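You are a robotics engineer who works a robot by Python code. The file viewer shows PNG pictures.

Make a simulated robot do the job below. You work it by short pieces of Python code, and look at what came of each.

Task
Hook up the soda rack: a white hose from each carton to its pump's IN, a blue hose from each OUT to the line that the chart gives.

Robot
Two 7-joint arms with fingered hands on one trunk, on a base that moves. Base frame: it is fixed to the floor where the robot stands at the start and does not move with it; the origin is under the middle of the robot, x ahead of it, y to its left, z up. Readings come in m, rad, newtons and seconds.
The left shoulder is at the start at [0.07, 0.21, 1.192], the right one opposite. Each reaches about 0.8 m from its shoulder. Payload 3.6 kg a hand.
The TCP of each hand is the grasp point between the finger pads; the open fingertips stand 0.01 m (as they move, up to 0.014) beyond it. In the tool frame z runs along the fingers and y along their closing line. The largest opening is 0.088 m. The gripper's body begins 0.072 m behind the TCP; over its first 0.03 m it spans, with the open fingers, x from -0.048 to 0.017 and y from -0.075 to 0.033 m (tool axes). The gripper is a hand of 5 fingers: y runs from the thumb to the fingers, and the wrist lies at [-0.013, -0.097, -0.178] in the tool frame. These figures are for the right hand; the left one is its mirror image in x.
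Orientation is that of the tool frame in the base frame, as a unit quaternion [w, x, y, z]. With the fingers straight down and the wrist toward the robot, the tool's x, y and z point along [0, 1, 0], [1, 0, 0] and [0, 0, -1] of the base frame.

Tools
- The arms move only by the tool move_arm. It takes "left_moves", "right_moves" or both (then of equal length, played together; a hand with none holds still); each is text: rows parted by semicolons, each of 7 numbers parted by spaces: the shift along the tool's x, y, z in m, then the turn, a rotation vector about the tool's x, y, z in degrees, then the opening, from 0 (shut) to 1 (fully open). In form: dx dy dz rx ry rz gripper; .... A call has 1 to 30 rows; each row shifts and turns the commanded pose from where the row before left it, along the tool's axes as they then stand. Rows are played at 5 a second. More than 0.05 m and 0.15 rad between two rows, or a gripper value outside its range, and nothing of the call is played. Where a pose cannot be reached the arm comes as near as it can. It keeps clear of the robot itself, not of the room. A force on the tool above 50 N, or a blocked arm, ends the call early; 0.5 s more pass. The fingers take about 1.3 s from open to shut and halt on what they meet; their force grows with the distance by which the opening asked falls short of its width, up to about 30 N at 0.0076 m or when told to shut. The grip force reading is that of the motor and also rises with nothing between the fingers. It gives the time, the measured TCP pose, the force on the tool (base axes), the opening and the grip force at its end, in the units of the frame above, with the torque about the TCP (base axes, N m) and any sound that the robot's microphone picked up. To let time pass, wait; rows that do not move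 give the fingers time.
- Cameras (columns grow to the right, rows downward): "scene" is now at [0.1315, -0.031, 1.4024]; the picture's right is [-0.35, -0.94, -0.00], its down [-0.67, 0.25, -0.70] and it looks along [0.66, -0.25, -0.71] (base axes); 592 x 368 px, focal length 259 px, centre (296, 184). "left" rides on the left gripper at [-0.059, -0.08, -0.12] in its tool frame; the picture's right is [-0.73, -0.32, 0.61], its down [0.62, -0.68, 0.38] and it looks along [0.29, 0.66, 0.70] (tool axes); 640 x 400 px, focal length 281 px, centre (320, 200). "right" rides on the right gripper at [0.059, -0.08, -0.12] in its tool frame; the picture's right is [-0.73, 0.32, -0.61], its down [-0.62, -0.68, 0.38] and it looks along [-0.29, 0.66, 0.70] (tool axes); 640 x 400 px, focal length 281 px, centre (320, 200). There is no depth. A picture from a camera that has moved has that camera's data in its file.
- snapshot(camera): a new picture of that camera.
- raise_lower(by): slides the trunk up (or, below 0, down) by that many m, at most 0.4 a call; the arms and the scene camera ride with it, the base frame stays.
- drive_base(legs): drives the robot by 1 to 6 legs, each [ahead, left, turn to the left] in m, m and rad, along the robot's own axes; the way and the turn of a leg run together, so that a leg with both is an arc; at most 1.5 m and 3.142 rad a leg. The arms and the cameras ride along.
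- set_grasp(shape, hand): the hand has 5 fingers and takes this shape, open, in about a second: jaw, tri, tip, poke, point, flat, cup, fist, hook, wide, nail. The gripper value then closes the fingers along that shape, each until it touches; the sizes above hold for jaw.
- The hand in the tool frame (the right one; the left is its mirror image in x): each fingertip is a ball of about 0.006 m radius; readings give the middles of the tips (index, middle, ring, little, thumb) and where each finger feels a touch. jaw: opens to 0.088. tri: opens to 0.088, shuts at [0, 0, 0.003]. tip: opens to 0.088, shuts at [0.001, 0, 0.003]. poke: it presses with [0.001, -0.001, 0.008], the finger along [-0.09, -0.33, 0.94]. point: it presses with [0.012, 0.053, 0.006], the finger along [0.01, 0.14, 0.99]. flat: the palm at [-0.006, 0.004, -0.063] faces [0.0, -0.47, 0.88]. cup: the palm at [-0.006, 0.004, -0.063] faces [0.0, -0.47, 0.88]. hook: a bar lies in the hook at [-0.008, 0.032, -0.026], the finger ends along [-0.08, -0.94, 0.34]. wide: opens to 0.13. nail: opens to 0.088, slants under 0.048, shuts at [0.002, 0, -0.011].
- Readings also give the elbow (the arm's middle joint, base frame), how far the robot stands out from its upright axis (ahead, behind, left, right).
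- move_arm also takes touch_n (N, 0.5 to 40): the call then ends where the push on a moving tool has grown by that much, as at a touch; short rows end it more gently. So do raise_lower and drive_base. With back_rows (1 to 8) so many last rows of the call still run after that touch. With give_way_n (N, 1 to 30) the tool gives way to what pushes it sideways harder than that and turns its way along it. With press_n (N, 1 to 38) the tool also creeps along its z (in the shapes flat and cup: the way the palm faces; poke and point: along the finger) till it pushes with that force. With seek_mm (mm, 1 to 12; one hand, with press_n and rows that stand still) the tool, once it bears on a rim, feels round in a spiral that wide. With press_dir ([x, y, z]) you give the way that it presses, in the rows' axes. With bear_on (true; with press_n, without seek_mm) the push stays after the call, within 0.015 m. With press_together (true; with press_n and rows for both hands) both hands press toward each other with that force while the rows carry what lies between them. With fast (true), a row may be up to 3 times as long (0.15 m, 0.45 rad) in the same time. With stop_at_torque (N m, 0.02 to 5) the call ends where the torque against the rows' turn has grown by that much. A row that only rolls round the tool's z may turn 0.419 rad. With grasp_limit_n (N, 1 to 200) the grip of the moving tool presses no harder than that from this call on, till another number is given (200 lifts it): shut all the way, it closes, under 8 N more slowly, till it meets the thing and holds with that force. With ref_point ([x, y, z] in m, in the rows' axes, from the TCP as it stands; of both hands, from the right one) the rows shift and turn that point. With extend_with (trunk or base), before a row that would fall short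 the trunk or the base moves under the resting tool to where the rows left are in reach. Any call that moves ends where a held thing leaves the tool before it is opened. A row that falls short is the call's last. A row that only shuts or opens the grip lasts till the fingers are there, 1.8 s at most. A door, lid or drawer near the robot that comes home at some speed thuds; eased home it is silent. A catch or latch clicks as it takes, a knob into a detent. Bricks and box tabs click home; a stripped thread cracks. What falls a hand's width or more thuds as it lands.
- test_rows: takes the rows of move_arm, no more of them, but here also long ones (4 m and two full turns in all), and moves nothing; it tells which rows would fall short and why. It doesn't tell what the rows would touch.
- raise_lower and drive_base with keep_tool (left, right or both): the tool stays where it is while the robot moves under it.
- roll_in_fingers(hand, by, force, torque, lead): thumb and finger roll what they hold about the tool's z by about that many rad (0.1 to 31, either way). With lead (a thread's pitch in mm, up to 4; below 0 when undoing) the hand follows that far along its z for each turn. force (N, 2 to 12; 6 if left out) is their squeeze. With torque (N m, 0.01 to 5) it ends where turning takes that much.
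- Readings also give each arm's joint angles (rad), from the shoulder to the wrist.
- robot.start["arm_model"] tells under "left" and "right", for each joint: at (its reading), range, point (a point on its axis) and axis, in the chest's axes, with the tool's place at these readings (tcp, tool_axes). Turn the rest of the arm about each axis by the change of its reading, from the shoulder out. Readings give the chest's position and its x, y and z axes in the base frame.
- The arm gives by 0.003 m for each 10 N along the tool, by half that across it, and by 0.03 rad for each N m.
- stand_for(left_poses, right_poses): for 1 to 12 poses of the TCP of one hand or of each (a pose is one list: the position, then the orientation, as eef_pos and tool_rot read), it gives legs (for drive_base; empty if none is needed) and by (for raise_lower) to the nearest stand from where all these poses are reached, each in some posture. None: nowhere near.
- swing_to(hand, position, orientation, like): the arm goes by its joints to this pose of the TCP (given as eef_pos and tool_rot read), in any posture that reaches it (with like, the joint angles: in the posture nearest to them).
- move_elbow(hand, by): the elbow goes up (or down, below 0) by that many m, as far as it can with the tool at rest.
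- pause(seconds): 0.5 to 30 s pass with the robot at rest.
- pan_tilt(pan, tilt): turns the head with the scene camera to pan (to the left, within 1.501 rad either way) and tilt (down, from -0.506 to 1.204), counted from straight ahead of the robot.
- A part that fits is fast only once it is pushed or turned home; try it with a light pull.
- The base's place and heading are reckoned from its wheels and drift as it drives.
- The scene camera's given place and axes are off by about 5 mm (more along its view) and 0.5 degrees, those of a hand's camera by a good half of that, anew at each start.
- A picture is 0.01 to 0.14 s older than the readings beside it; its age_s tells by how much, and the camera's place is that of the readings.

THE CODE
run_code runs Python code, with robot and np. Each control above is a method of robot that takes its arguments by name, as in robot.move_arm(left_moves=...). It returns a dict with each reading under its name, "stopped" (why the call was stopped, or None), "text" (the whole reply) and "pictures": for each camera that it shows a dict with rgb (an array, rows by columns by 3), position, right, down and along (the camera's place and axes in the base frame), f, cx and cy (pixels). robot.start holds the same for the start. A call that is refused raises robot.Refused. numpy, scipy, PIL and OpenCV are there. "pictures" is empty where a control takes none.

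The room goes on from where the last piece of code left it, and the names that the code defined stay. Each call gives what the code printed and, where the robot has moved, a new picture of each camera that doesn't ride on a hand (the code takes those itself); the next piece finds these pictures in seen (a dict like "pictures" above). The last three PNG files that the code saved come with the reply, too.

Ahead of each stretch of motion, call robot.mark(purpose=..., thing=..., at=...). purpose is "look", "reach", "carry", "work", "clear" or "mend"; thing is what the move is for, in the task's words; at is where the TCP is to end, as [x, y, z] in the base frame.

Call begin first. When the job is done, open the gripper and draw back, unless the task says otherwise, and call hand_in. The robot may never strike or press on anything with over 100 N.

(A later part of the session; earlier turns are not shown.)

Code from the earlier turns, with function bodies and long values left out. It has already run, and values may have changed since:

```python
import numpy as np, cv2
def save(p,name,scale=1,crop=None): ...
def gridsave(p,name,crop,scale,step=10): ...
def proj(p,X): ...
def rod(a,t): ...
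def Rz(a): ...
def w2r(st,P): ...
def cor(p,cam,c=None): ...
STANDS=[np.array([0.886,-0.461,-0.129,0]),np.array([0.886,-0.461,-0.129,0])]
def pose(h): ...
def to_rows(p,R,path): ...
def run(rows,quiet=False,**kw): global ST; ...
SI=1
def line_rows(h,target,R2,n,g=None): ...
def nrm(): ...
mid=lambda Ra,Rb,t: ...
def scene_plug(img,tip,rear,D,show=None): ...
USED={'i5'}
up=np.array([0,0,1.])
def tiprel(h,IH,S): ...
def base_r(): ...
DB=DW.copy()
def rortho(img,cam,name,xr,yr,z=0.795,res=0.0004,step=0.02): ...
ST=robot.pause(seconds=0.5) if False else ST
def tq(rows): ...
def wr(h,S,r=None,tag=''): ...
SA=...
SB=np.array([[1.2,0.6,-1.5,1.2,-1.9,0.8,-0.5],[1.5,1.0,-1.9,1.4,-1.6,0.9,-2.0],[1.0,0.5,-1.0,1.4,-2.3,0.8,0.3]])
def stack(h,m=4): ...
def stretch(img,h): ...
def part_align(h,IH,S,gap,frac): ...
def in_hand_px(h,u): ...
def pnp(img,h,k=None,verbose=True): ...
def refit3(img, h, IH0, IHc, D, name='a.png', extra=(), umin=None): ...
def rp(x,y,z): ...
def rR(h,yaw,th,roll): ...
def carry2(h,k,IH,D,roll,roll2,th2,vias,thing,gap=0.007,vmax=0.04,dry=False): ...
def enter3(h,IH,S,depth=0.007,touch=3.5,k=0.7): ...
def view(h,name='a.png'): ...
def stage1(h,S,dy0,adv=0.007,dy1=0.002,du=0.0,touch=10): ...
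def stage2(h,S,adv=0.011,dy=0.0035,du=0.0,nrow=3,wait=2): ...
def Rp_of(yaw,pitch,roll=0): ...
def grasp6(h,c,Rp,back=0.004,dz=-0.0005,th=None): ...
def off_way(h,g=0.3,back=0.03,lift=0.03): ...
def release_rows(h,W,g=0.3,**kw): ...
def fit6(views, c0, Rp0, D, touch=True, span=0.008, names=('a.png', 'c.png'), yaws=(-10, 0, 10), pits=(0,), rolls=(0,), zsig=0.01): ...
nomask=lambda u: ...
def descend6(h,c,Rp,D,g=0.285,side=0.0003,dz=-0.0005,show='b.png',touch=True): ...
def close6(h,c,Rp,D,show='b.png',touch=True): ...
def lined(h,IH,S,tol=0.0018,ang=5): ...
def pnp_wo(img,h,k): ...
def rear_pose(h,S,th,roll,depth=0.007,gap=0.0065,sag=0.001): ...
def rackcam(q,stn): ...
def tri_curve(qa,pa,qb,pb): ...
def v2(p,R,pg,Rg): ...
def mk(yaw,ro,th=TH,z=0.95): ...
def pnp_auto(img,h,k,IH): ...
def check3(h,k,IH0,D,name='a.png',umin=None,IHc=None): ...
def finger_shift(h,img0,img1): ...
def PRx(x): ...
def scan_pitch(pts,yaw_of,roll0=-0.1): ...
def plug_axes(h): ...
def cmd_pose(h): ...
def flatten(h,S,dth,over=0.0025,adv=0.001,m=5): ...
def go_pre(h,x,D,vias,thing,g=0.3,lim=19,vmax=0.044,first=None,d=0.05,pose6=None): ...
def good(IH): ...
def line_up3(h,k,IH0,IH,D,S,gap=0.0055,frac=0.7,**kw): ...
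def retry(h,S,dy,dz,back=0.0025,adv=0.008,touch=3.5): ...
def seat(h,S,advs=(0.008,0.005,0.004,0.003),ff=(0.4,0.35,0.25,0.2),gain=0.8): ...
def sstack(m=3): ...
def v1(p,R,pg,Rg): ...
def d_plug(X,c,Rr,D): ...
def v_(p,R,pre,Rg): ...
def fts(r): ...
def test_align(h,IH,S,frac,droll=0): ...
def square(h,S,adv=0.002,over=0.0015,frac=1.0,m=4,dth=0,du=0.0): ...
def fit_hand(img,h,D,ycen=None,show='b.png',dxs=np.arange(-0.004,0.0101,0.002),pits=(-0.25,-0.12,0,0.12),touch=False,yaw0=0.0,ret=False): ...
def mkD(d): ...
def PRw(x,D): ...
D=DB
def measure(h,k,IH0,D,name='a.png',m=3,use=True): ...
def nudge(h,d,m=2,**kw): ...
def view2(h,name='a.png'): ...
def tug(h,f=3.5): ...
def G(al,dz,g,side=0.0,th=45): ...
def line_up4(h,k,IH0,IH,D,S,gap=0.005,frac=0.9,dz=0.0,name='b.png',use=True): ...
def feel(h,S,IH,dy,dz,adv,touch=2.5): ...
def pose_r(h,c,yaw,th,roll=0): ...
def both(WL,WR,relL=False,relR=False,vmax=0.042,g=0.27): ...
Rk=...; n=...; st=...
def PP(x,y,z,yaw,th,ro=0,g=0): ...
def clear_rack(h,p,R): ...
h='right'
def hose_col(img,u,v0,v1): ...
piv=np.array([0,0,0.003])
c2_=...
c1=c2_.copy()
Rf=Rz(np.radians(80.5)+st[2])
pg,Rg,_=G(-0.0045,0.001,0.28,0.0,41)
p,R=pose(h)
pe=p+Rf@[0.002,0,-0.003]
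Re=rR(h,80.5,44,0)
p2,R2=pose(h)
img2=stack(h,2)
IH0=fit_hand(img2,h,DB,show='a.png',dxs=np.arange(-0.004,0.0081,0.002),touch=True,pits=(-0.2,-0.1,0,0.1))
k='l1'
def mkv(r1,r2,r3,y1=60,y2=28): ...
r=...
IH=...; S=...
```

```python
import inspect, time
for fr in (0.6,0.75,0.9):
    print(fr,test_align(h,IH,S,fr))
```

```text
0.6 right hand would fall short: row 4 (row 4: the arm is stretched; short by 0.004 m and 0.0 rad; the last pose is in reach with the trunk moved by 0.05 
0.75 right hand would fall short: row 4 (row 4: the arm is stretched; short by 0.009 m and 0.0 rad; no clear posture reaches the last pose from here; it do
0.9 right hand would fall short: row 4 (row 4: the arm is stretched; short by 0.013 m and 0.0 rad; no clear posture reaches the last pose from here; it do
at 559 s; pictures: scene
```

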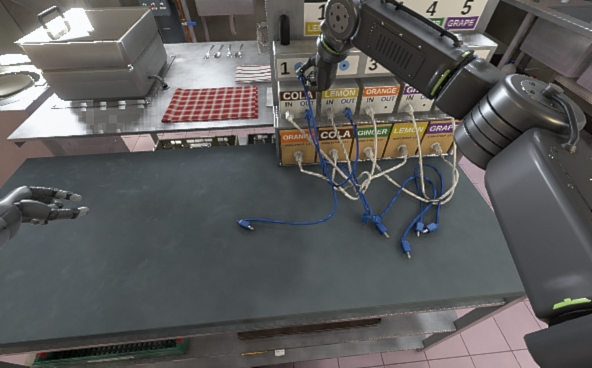

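```python
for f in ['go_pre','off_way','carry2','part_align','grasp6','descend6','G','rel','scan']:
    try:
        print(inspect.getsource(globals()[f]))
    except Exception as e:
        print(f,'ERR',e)
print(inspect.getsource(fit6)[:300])
for fr in (0.6,0.75):
    pi,Ri=part_align(h,IH,S,0.0055,fr);p,R=pose(h)
    path=[((p+pi)/2,mid(R,Ri,0.5),0),(pi,Ri,0),(pi+nrm()*0.012,Ri,0),(pi+nrm()*0.032,Ri,0)]
    print(robot.test_rows(right_moves=';'.join(to_rows(p,R,path)))['text'][:900])
print({k:v for k,v in ST.items() if k not in('pictures','text')})
```

```text
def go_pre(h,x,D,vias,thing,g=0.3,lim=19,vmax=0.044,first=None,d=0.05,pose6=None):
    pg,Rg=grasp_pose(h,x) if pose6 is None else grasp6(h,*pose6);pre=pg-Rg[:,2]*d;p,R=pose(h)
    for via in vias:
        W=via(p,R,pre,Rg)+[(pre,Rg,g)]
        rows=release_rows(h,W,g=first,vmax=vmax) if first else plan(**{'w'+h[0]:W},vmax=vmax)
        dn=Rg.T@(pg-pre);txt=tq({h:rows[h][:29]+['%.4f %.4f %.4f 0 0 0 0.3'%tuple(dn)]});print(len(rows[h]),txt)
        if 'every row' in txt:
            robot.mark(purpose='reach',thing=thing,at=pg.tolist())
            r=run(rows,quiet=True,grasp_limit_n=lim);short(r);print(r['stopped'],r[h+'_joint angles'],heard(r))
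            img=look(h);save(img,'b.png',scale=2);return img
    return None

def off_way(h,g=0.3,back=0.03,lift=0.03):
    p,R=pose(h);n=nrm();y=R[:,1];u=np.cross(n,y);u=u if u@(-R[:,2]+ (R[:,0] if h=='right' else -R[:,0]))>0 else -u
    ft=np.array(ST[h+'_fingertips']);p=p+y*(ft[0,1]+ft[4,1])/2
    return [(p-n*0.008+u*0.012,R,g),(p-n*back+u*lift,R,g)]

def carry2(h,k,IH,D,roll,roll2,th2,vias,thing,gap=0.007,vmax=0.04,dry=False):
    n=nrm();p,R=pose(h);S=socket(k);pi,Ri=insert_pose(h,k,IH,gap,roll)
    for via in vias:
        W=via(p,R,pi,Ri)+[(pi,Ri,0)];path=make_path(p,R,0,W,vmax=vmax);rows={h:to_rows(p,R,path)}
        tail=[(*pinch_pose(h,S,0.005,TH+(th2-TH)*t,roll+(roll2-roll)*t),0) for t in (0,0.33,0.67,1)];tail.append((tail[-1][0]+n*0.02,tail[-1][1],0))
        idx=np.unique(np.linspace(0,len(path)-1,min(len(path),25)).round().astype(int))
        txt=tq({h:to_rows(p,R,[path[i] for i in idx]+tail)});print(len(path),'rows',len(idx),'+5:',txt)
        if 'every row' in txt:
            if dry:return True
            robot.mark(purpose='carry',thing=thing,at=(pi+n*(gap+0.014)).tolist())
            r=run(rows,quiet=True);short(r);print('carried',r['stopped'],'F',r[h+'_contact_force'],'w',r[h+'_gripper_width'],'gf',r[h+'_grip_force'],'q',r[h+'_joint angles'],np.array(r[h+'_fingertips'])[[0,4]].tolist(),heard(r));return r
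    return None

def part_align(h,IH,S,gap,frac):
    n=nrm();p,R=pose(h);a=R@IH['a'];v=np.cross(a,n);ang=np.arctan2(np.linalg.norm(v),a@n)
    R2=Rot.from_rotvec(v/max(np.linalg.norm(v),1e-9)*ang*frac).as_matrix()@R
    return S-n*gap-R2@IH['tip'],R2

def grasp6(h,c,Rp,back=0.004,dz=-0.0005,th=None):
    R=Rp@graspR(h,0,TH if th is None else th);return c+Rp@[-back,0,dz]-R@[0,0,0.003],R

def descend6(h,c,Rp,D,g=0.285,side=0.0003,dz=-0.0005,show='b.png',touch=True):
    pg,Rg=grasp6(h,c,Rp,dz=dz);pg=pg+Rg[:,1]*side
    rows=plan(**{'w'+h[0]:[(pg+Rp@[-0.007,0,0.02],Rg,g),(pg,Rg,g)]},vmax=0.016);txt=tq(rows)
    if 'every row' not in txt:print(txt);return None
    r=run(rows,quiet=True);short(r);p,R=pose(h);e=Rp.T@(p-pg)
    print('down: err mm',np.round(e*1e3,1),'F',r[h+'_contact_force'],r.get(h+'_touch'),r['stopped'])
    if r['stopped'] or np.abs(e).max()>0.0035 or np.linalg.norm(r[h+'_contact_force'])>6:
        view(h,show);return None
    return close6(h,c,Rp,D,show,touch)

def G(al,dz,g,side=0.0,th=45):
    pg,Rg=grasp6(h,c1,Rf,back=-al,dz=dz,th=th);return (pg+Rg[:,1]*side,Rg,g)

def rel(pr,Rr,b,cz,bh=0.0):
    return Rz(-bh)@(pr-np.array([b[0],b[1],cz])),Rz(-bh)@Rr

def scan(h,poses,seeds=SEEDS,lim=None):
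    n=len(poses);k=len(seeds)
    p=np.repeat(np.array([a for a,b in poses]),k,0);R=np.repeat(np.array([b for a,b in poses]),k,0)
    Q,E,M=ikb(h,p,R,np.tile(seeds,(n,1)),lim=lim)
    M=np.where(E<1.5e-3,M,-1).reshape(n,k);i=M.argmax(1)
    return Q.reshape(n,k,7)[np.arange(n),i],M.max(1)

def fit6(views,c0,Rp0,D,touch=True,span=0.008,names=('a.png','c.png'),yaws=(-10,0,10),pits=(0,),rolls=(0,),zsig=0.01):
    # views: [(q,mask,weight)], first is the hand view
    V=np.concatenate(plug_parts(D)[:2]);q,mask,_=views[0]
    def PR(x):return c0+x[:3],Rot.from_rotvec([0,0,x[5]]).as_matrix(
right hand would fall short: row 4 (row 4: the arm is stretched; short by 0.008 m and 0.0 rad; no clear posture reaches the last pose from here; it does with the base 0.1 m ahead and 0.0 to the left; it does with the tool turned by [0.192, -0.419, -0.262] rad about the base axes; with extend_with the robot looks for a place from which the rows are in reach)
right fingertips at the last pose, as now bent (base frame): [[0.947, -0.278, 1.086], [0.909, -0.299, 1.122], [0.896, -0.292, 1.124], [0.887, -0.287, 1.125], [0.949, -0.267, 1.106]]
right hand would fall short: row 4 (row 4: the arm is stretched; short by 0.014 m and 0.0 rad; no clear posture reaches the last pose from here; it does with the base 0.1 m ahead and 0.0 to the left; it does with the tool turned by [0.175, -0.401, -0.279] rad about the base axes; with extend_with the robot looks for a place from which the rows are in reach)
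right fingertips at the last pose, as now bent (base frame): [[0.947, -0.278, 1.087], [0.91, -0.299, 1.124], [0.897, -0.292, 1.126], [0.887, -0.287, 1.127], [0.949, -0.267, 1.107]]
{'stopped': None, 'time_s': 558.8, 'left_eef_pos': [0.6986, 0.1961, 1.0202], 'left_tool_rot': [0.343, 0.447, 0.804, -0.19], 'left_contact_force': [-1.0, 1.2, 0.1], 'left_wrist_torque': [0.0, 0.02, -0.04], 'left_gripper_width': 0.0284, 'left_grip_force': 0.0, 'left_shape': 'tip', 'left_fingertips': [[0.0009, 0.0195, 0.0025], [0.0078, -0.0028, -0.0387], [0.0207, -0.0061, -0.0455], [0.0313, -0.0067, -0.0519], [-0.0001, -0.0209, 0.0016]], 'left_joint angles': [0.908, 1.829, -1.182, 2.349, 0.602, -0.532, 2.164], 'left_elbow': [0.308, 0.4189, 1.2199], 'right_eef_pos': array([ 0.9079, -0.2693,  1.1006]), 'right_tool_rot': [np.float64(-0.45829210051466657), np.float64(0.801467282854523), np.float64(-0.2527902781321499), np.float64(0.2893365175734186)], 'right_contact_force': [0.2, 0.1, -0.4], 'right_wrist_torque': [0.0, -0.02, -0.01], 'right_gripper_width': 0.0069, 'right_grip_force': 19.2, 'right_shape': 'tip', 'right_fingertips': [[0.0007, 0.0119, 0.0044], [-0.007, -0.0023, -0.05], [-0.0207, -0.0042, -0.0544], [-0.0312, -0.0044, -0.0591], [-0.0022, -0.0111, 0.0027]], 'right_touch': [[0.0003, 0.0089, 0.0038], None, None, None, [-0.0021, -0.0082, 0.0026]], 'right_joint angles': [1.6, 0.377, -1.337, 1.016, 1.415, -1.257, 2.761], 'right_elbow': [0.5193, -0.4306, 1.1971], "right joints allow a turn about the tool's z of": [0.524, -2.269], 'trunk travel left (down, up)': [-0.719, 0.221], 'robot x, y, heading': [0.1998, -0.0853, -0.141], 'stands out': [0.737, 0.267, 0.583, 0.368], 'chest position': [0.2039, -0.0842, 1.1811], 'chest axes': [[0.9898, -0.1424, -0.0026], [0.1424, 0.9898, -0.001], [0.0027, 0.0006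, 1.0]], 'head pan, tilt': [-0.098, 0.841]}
at 559 s; pictures: scene
```

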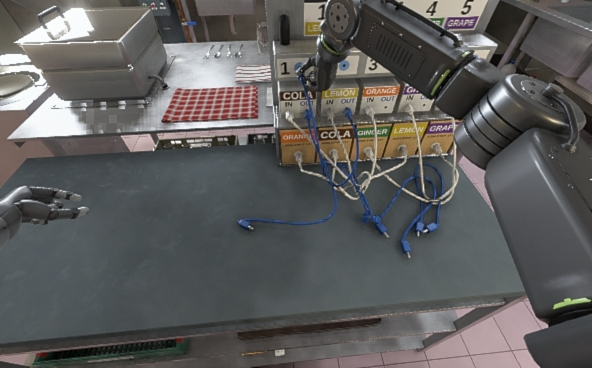

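```python
stn=STANDS[SI];b=base_r();print('base',b)
sh=np.array(ST['chest position'])+np.array(ST['chest axes']).T@np.array([0.07,-0.21,0.012]);print('shoulder r',w2r(stn,sh))
for fr in (0.0,0.4,0.6,0.8,1.0):
    pi,Ri=part_align(h,IH,S,0.0055,fr);w=pi+nrm()*0.032+Ri@[-0.013,-0.097,-0.178]
    print(fr,'wrist r',w2r(stn,w).round(3),'d',np.linalg.norm(w-sh).round(4),'tilt',np.degrees(np.arcsin(Ri[:,2]@nrm())).round(1), 'vec',(Rk.T@(w-sh)).round(3))
p,R=pose(h);print('now',np.linalg.norm(p+R@[-0.013,-0.097,-0.178]-sh))
for fr in (0.6,):
  for dr in (-30,-20,-10,0,10,20):
    pi,Ri=part_align(h,IH,S,0.0055,fr);Ri=rod(nrm(),np.radians(dr))@Ri;pi=S-nrm()*0.0055-Ri@IH['tip'];w=pi+nrm()*0.032+Ri@[-0.013,-0.097,-0.178]
    print(dr,np.linalg.norm(w-sh).round(4),w2r(stn,w).round(3),test_align(h,IH,S,fr,dr)[:90])
```

```text
base (np.float64(-0.7465481953813141), np.float64(0.2915655522357643), np.float64(0.009817199174815133))
shoulder r [-0.671   0.0838  1.1932]
0.0 wrist r [-0.09   0.148  1.25 ] d 0.5876 tilt 36.8 vec [0.581 0.064 0.057]
0.4 wrist r [-0.079  0.147  1.26 ] d 0.5992 tilt 34.5 vec [0.592 0.063 0.067]
0.6 wrist r [-0.073  0.147  1.264] d 0.6052 tilt 33.3 vec [0.598 0.063 0.071]
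0.8 wrist r [-0.067  0.147  1.269] d 0.6114 tilt 32.1 vec [0.604 0.063 0.075]
1.0 wrist r [-0.062  0.146  1.273] d 0.6177 tilt 30.9 vec [0.609 0.062 0.079]
now 0.5491878916538258
-30 0.6233 [-0.073  0.239  1.278] right hand would fall short: row 3, 4 (row 3: joint 6 at its end (1 is at the shoulder); s
-20 0.6164 [-0.073  0.208  1.279] right hand would fall short: row 4 (row 4: joint 6 at its end (1 is at the shoulder); shor
-10 0.6103 [-0.073  0.177  1.274] right hand would fall short: row 4 (row 4: the arm is stretched; short by 0.009 m and 0.0 
0 0.6052 [-0.073  0.147  1.264] right hand would fall short: row 4 (row 4: the arm is stretched; short by 0.004 m and 0.0 
10 0.6014 [-0.073  0.119  1.249] every row is in reach
20 0.599 [-0.073  0.095  1.23 ] every row is in reach
at 559 s; pictures: scene
```

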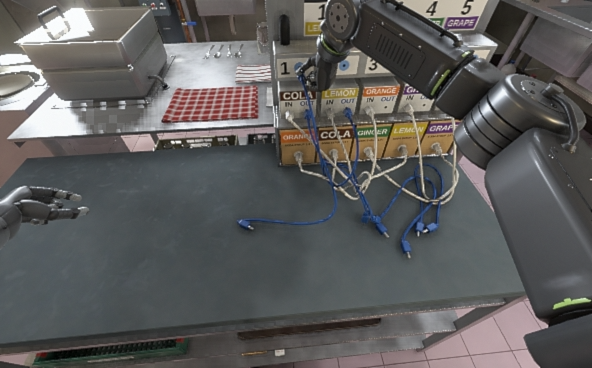

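```python
robot.mark(purpose='carry',thing='blue hose plug (LEMON) to line 1',at=(pose(h)[0]+n*0.02).tolist())
S,IH,img=line_up4(h,k,IH0,IH,D,S,gap=0.006,frac=0.7)
img=view2(h)
```

```text
pos err [ 1.   0.8 -0.7] ('w 0.0069 gf 18.3 d 22.9', [[0.0007, 0.0119, 0.0044], [0.0022, -0.0109, 0.0027]], [[0.0008, 0.0092, 0.0031], [0.002, -0.0079, 0.0026]], [-1.4, -0.7, 0.0])
pnp {'l1': [-0.0, -0.0]} shift [-0.1  0.  -0. ] along ray -0.0 +- 2.0
thumb [ 1.8 -0.1] 0.87 index [ 0.2 -0.1] 0.92 -> yaw -3.5 | fit slip [0.5 0.2 0.5] roll,pitch,yaw [-0.9 -6.1 -2. ] 116 0.33
tip rel [-3.5 -3.4 -5.1] axis off [-6.  -5.4] tilt 33.0
at 560 s; pictures: scene, b.png, a.png
```

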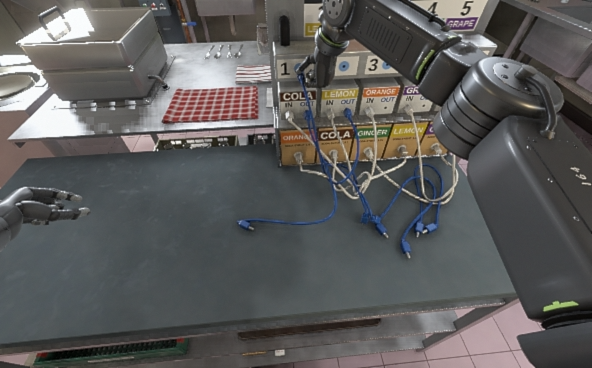

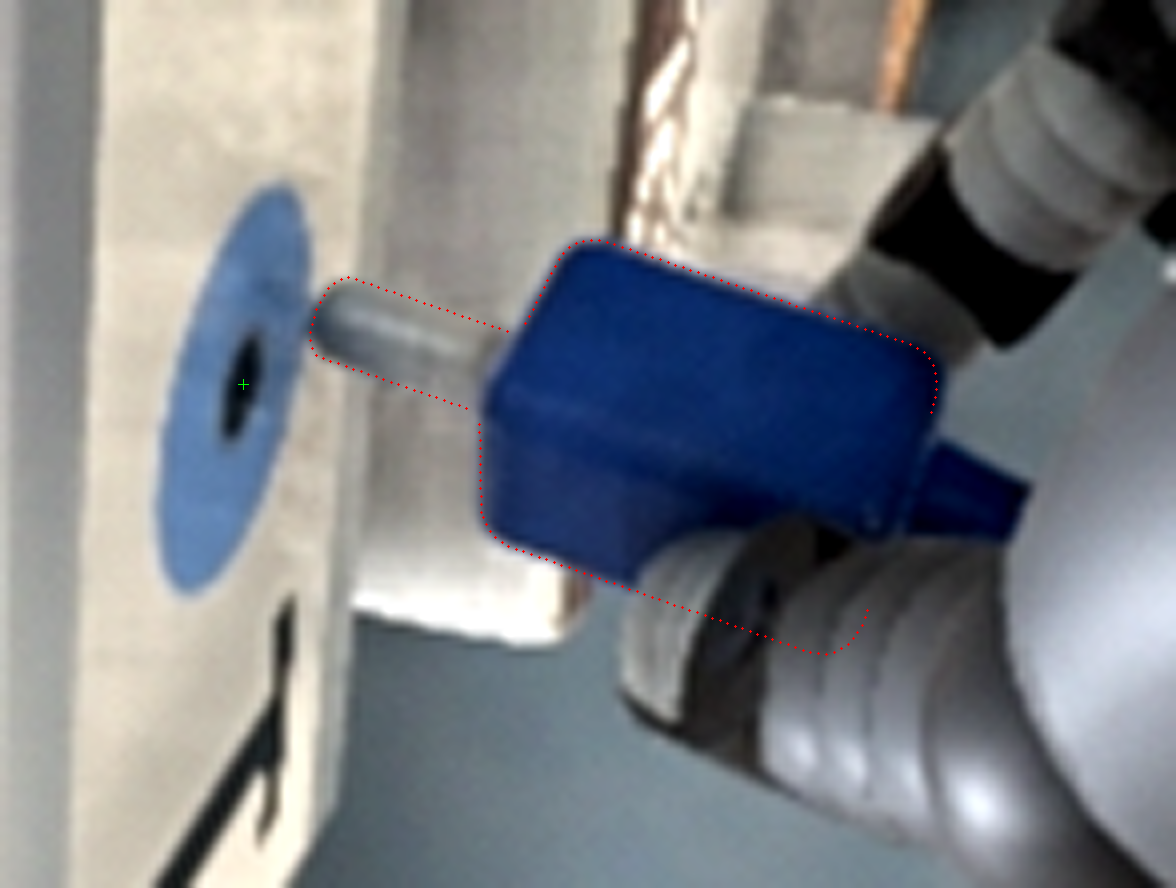

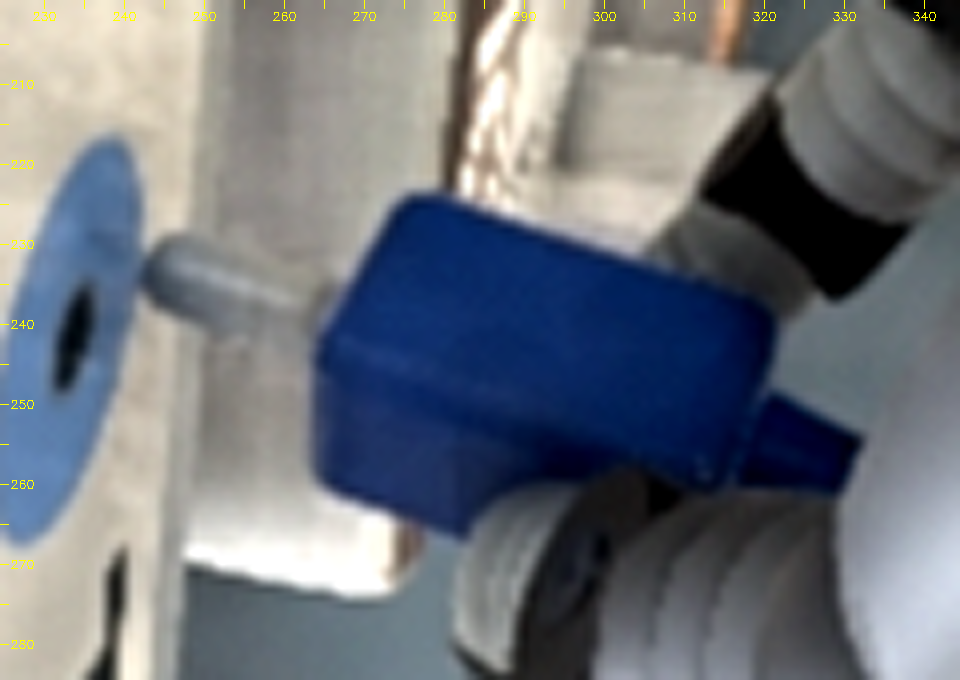

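```python
S,IH,img=line_up4(h,k,IH0,IH,D,S,gap=0.005,frac=0.35)
```

```text
pos err [ 0.6 -0.8  0.5] ('w 0.0069 gf 18.9 d 22.9', [[0.0007, 0.0119, 0.0044], [0.0014, -0.011, 0.0035]], [[0.001, 0.0097, 0.004], [0.001, -0.0078, 0.0027]], [-0.6, 0.1, -0.2])
pnp {'l1': [0.0, -0.0]} shift [0.4 0.1 0.2] along ray 0.0 +- 2.0
thumb [1. 0.] 0.88 index [-0.  0.] 0.87 -> yaw -2.2 | fit slip [0.1 0.1 0.3] roll,pitch,yaw [-2.9 -5.7 -0.9] 118 0.3
tip rel [-5.2  0.8  0. ] axis off [-3.1 -3. ] tilt 32.2
at 561 s; pictures: scene, b.png
```

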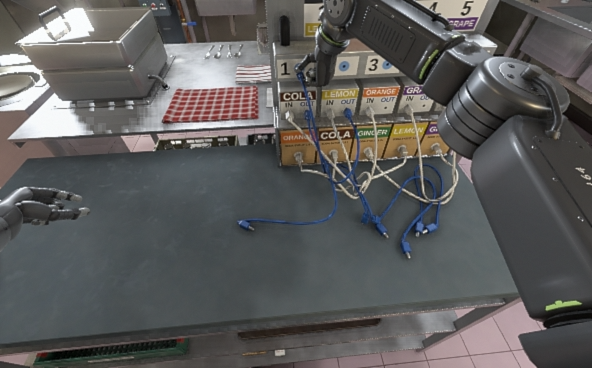

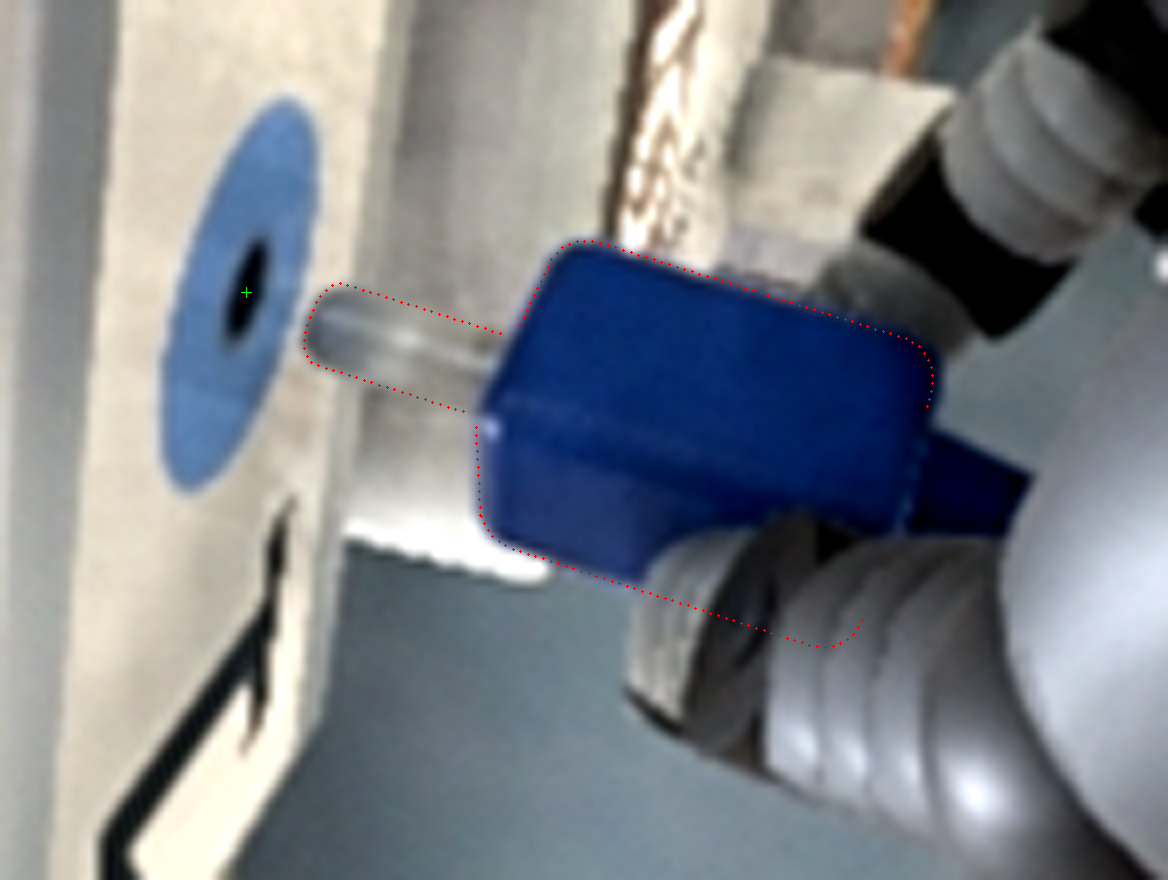

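```python
robot.mark(purpose='work',thing='blue hose plug (LEMON) into line 1',at=(pose(h)[0]+n*0.02).tolist())
r=feel(h,S,IH,-0.7,0.0,10)
img=view2(h)
```

```text
feel stopped in row 6 ( pinch rel [-33.7   2.8   1.7] F [-2.2 -0.3 -0.7] Ftool [-1.8  1.  -1.1] M [ 0.01 -0.04  0.05] gf 19.1 [[0.7, 11.9, 4.4], [-2.1, -11.2, 2.2]] []
  tip [1.  0.1 0.2] moved [ 6.1 -0.9  0.2]
at 563 s; pictures: scene, a.png
```

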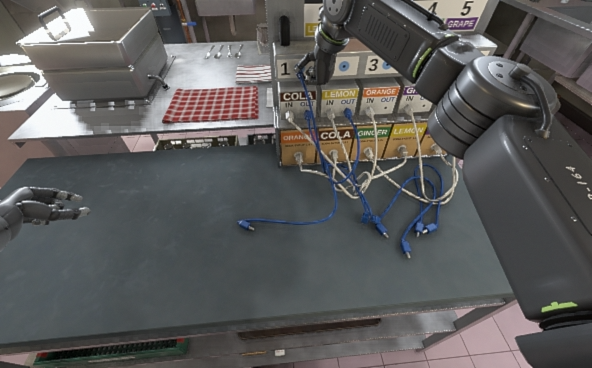

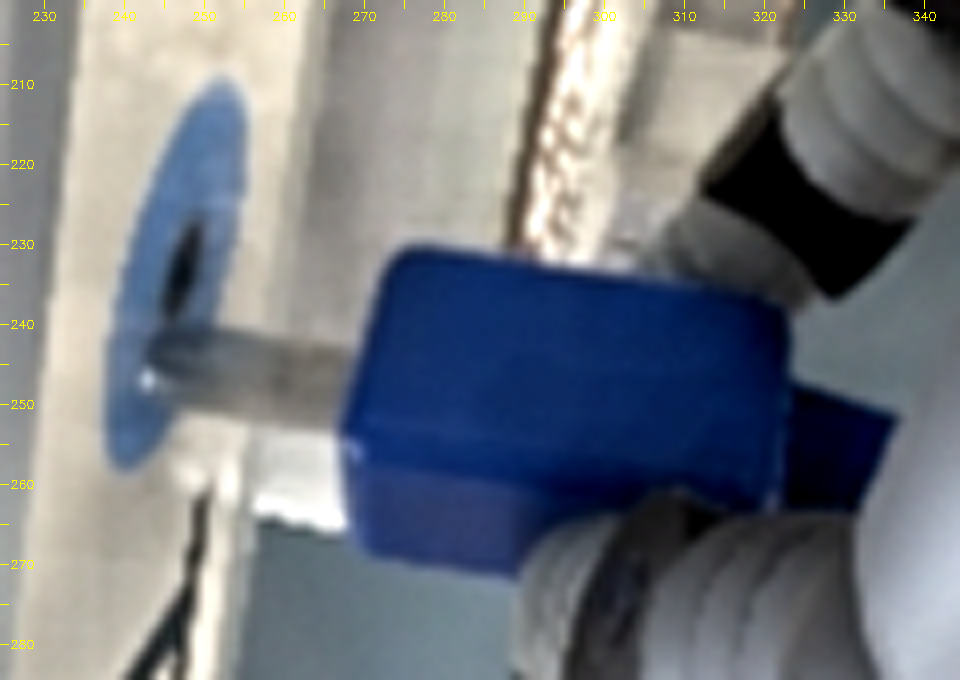

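```python
S2,IH2,img=measure(h,k,IH0,D,name='b.png',m=2)
print((Rk.T@(S2-S)*1e3).round(1))
p,R=pose(h);print((Rk.T@R).round(2))
S1=sstack();gridsave(S1['scene']['rgb'] if 'scene' in S1 else S1,'c.png',(270,50,470,270),5,10) if False else None
```

```text
pnp {'l1': [0.0, -0.0]} shift [0.3 1.1 0.7] along ray 0.0 +- 2.1
thumb [-1.7  0.1] 0.88 index [0.2 0. ] 0.89 -> yaw 4.1 | fit slip [-1.7  0.1 -0.2] roll,pitch,yaw [-5.8 -3.2  7.1] 126 0.33
tip rel [-0.7  3.3  5. ] axis off [3.  2.8] tilt 32.0
[-0.2  1.   0.5]
[[ 0.84 -0.13  0.53]
 [-0.52 -0.48  0.71]
 [ 0.16 -0.87 -0.47]]
at 563 s; pictures: b.png
```

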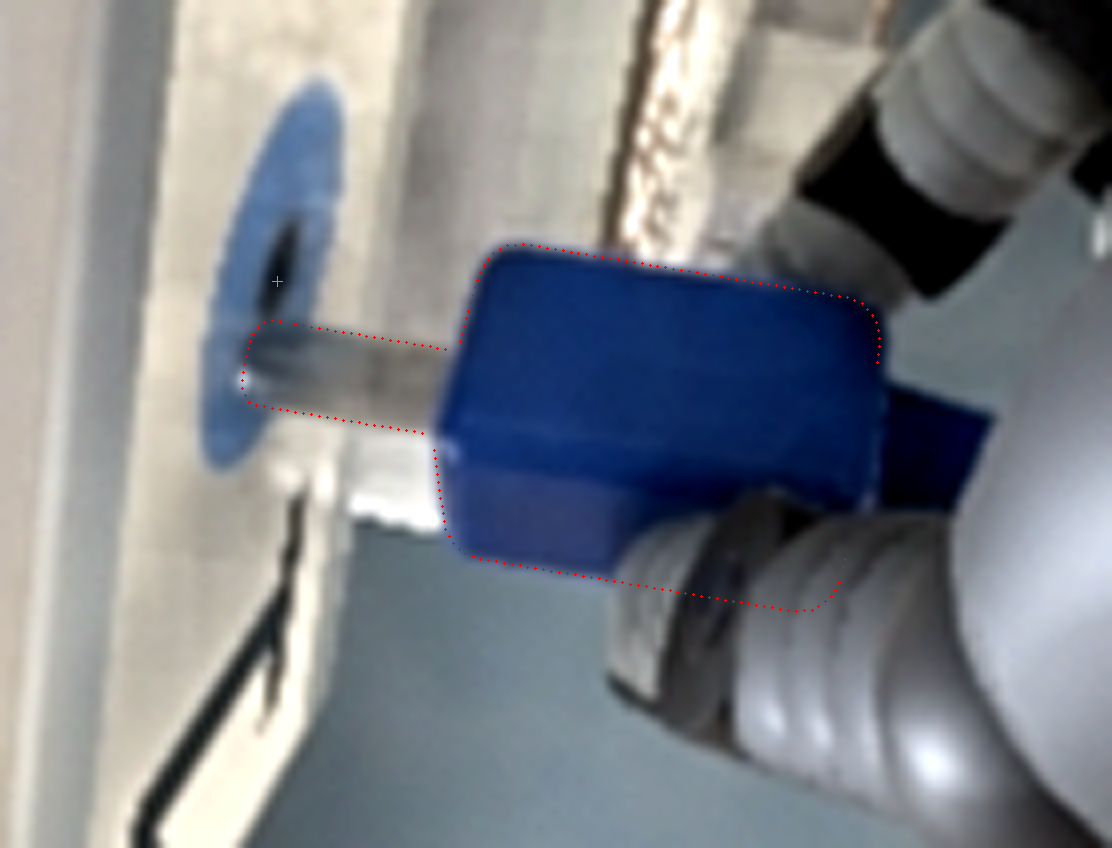

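```python
S=S2;IH=IH2
p,R=pose(h);lat=Rk@np.array([0,-3.3,-5.2])*1e-3
path=[(p+lat*t+n*0.0003,R,0) for t in (0.25,0.5,0.75,1.0,1.0)]+[(p+lat+n*d,R,0) for d in (0.002,0.004,0.006)]
r=run({h:to_rows(p,R,path)},quiet=True,touch_n=3.0);r['stopped']=(r['stopped'] or 'ran through')[:18];wr(h,S,r,'slide');print(tiprel(h,IH,S).round(1),(Rk.T@(pose(h)[0]-p)*1e3).round(1))
img=view2(h)
```

```text
slide stopped in row 8 ( pinch rel [-31.1  -2.4  -3.1] F [-1.8  0.2  0.4] Ftool [-1.5 -0.2 -1. ] M [-0.04 -0.06 -0.01] gf 18.8 [[0.7, 11.9, 4.4], [-1.1, -10.1, 2.0]] []
[ 1.8 -1.3 -1. ] [ 2.5 -4.7 -6.2]
at 566 s; pictures: scene, a.png
```

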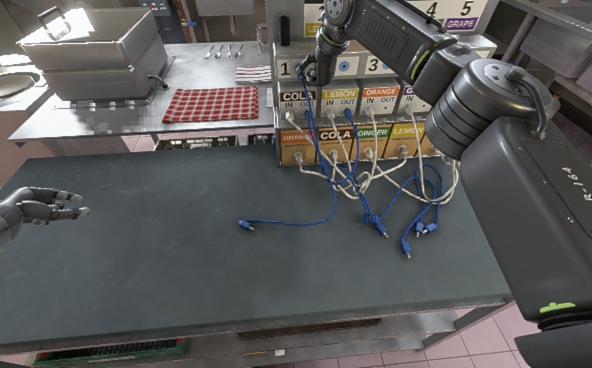

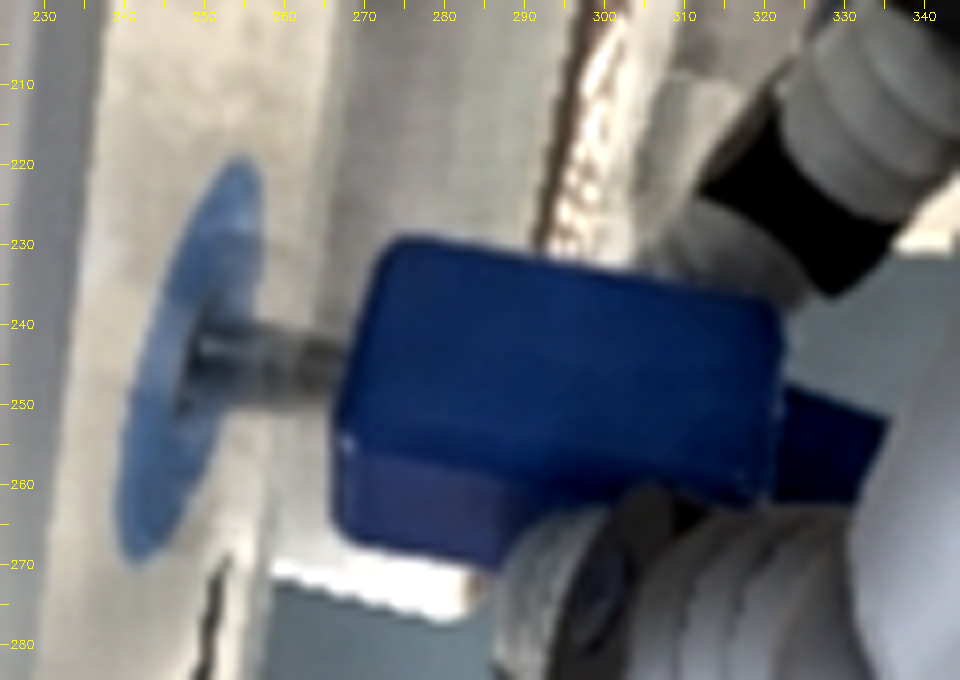

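```python
rows=square(h,S,adv=0.004,over=0.0,dth=7,m=5)
p,R=pose(h);print(tq({h:rows[h]+['%.4f %.4f %.4f 0 0 0 0'%tuple(R.T@n*0.018)]}))
r=run(rows,quiet=True);wr(h,S,r,'square');print('tilt',np.degrees(np.arcsin(pose(h)[1][:,2]@n)))
img=view2(h)
```

```text
turn 7.3 move n,y,u [ 4.  -3.6 -0.2]
every row is in reach
square None pinch rel [-27.3  -0.7  -0.1] F [-4.8  0.5 -1.9] Ftool [-4.6  1.4 -2. ] M [ 0.01 -0.07  0.03] gf 18.8 [[0.7, 11.5, 3.9], [4.2, -10.8, 2.7]] []
tilt 39.42814831867307
at 567 s; pictures: scene, a.png
```

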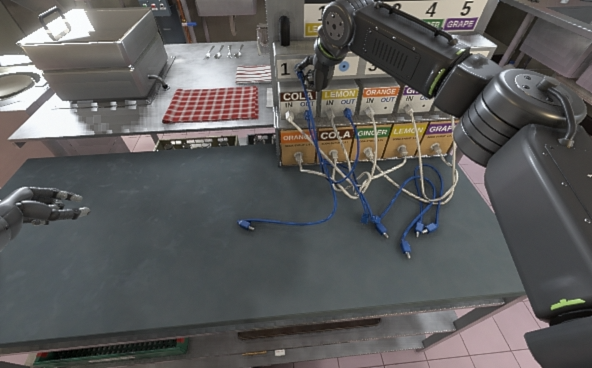

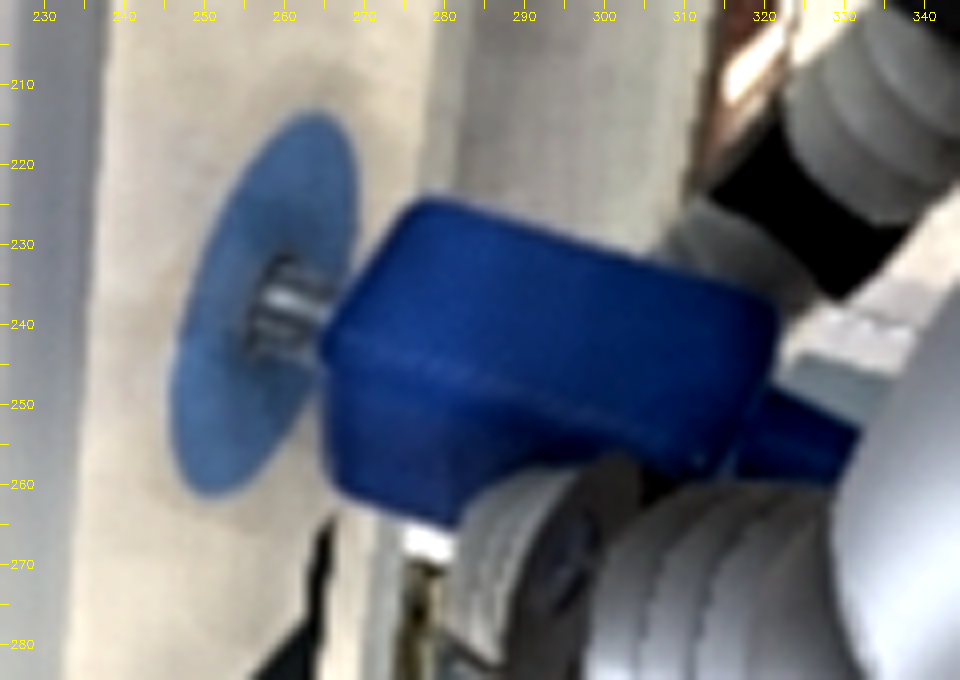

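```python
ok=seat(h,S);print('seated',ok)
if ok: tug(h,4)
img=view2(h)
```

```text
seat None pinch rel [-23.4  -1.   -0.3] F [-11.3  -0.9  -4.8] Ftool [-9.7  4.7 -6. ] M [ 0.04 -0.03 -0.02] gf 19.3 [[0.5, 14.3, 4.7], [-1.6, -9.9, 2.3]] []
seat None pinch rel [-16.5  -0.2   1.2] F [-11.8  -2.7  -3.5] Ftool [-8.7  4.4 -8.1] M [-0.01  0.03  0.01] gf 18.8 [[-0.3, 13.9, 4.7], [-2.5, -8.8, 2.1]] ['heard: snap']
seated True
tug: moved mm -3.5 F [ 6.6 -0.9  0. ] []
at 570 s; pictures: scene, a.png
```

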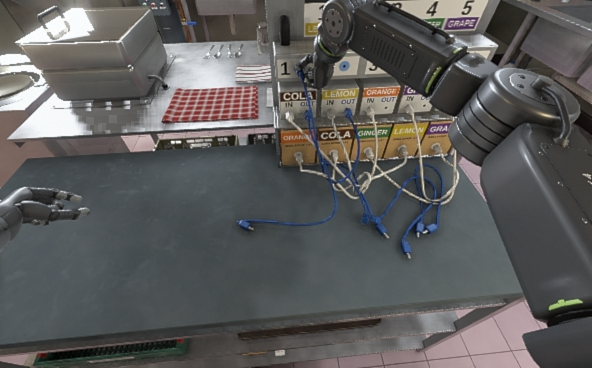

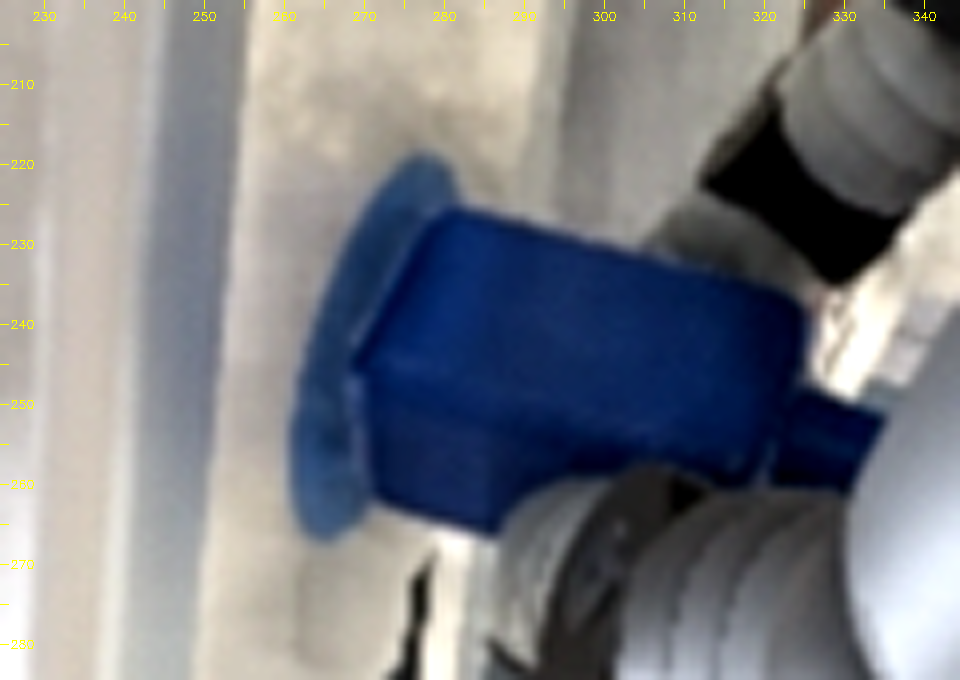

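```python
USED.add('l1')
S0=sstack(4)
gridsave(S0,'a.png',(220,90,480,275),5,10)
gridsave(S0,'b.png',(335,155,465,270),9,5)
```

```text
at 570 s; pictures: a.png, b.png
```

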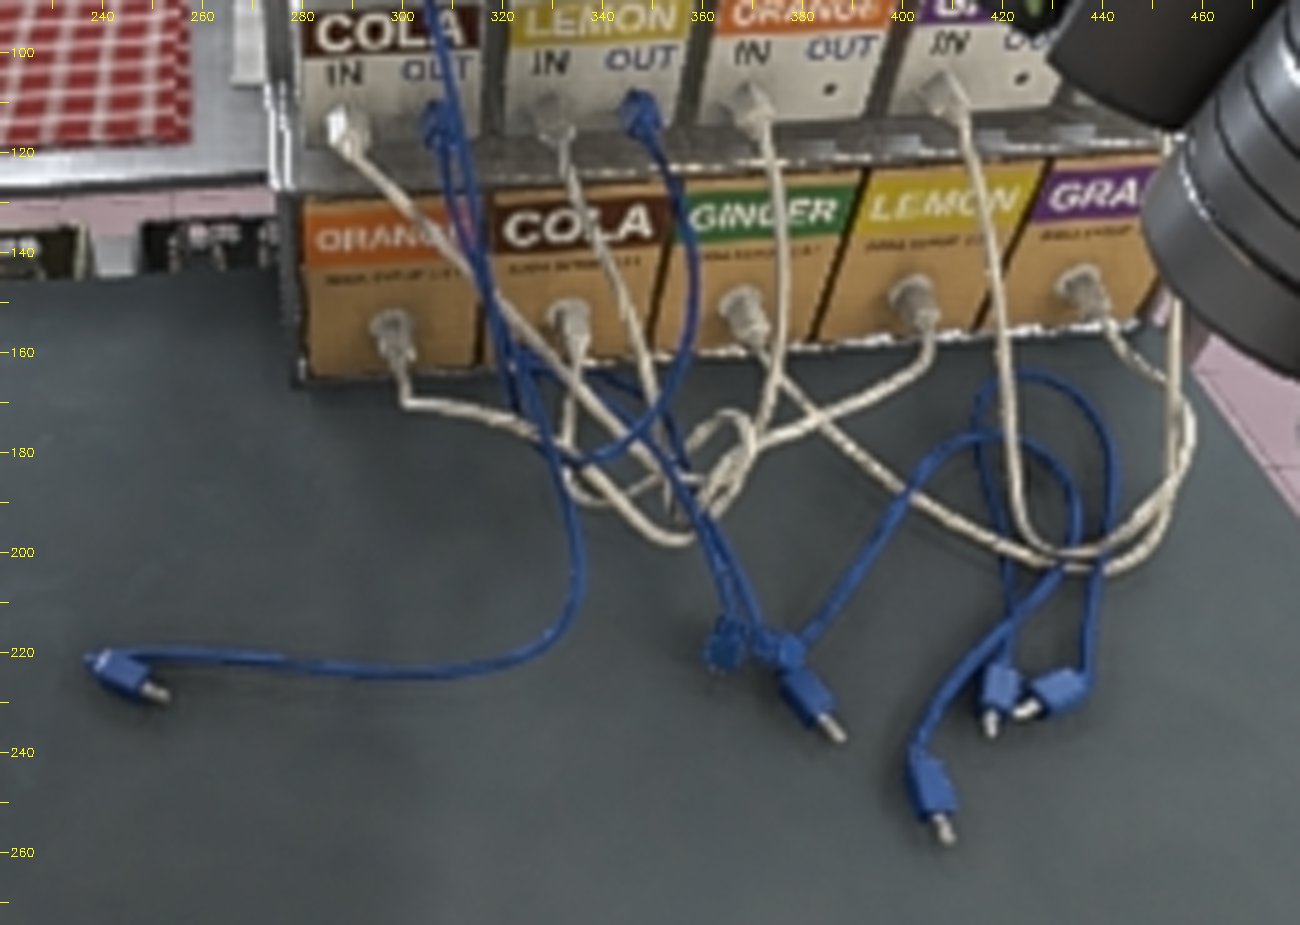

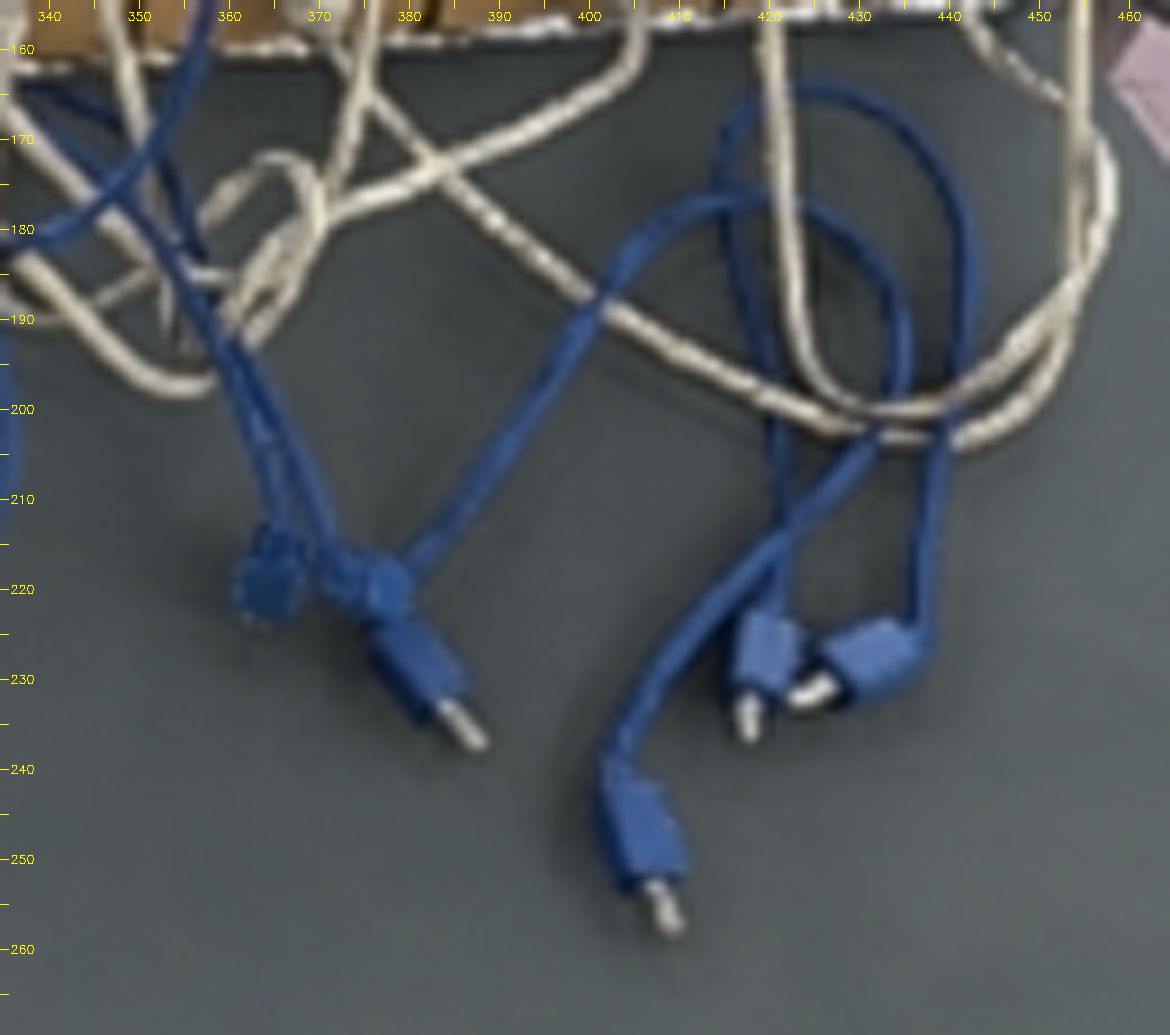

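```python
PX={'B2':((253,229),(239,222)),'B4a':((388,237),(377,224)),'B4b':((409.5,258),(404,241)),'B5a':((417.7,236.5),(420.5,223)),'B5b':((422,232),(436,226))}
XS={}
for nm,(t_,r_) in PX.items():
    x=scene_plug(S0,t_,r_,DB);XS[nm]=(w2r(STANDS[SI],x[[0,1,3]]),np.degrees(x[2]-STANDS[SI][2]));print(nm,XS[nm][0].round(3),round(XS[nm][1],1))
rortho(S0,'scene','a.png',(-0.42,0.02),(-0.3,0.45),res=0.0006)
print([tuple(np.round(w2r(s,np.array([0,0,0]))[:2],2)) for s in STANDS][-5:])
print(SA,SB)
```

```text
scene plug [ 0.7374 -0.0672 -2.3143] -> [ 0.7376 -0.0688 -2.403   0.7987] -137.7 0.33 19 rack frame [-0.217  0.389  0.799]
B2 [-0.217  0.389  0.799] -129.0
scene plug [ 0.6374 -0.415  -2.9143] -> [ 0.6361 -0.4157 -2.9685  0.7987] -170.1 0.28 24 rack frame [-0.266  0.03   0.799]
B4a [-0.266  0.03   0.799] -161.4
scene plug [ 0.5721 -0.4507  2.9097] -> [ 0.5728 -0.4509  2.9156  0.7987] 167.1 0.22 24 rack frame [-0.323 -0.014  0.799]
B4b [-0.323 -0.014  0.799] 175.7
scene plug [ 0.6145 -0.5134  2.4393] -> [ 0.615  -0.5155  2.4     0.7987] 137.5 0.35 19 rack frame [-0.271 -0.071  0.799]
B5a [-0.271 -0.071  0.799] 146.1
scene plug [ 0.6073 -0.5408  1.7293] -> [ 0.6069 -0.5459  1.8138  0.7987] 103.9 0.25 19 rack frame [-0.275 -0.103  0.799]
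B5b [-0.275 -0.103  0.799] 112.6
[(np.float64(-0.96), np.float64(0.34)), (np.float64(-0.96), np.float64(0.34)), (np.float64(-0.96), np.float64(0.35)), (np.float64(-0.96), np.float64(0.35)), (np.float64(-0.96), np.float64(0.35))]
[[ 1.2  0.5 -1.2  1.4  0.7 -1.   1.2]
 [ 0.7  0.3 -0.3  1.4  0.  -0.8  1.8]
 [ 1.   0.6 -1.   1.4  0.5 -0.5  0.3]
 [ 1.3  0.8 -1.5  1.4  1.5 -0.9  2.4]] [[ 1.2  0.6 -1.5  1.2 -1.9  0.8 -0.5]
 [ 1.5  1.  -1.9  1.4 -1.6  0.9 -2. ]
 [ 1.   0.5 -1.   1.4 -2.3  0.8  0.3]]
at 570 s; pictures: a.png
```

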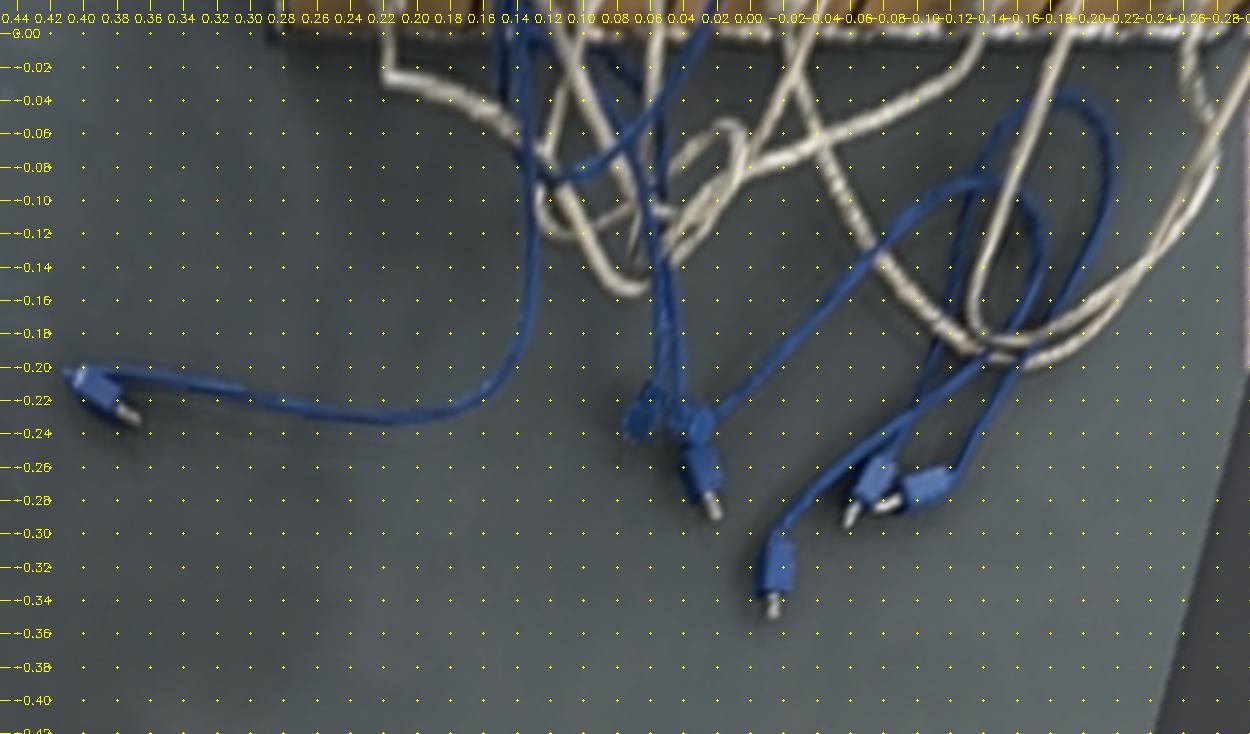

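```python
iL=stack('left',3);iR=stack('right',2)
save(iL,'a.png',scale=2);save(iR,'b.png',scale=2)
for im,hh in((iL,'left'),(iR,'right')):print(hh,proj(cor(im,hh),rp(-0.24,0.04,0.8)))
```

```text
left [1025.6318  631.8234]
right [629.0718  54.6601]
at 570 s; pictures: a.png, b.png
```

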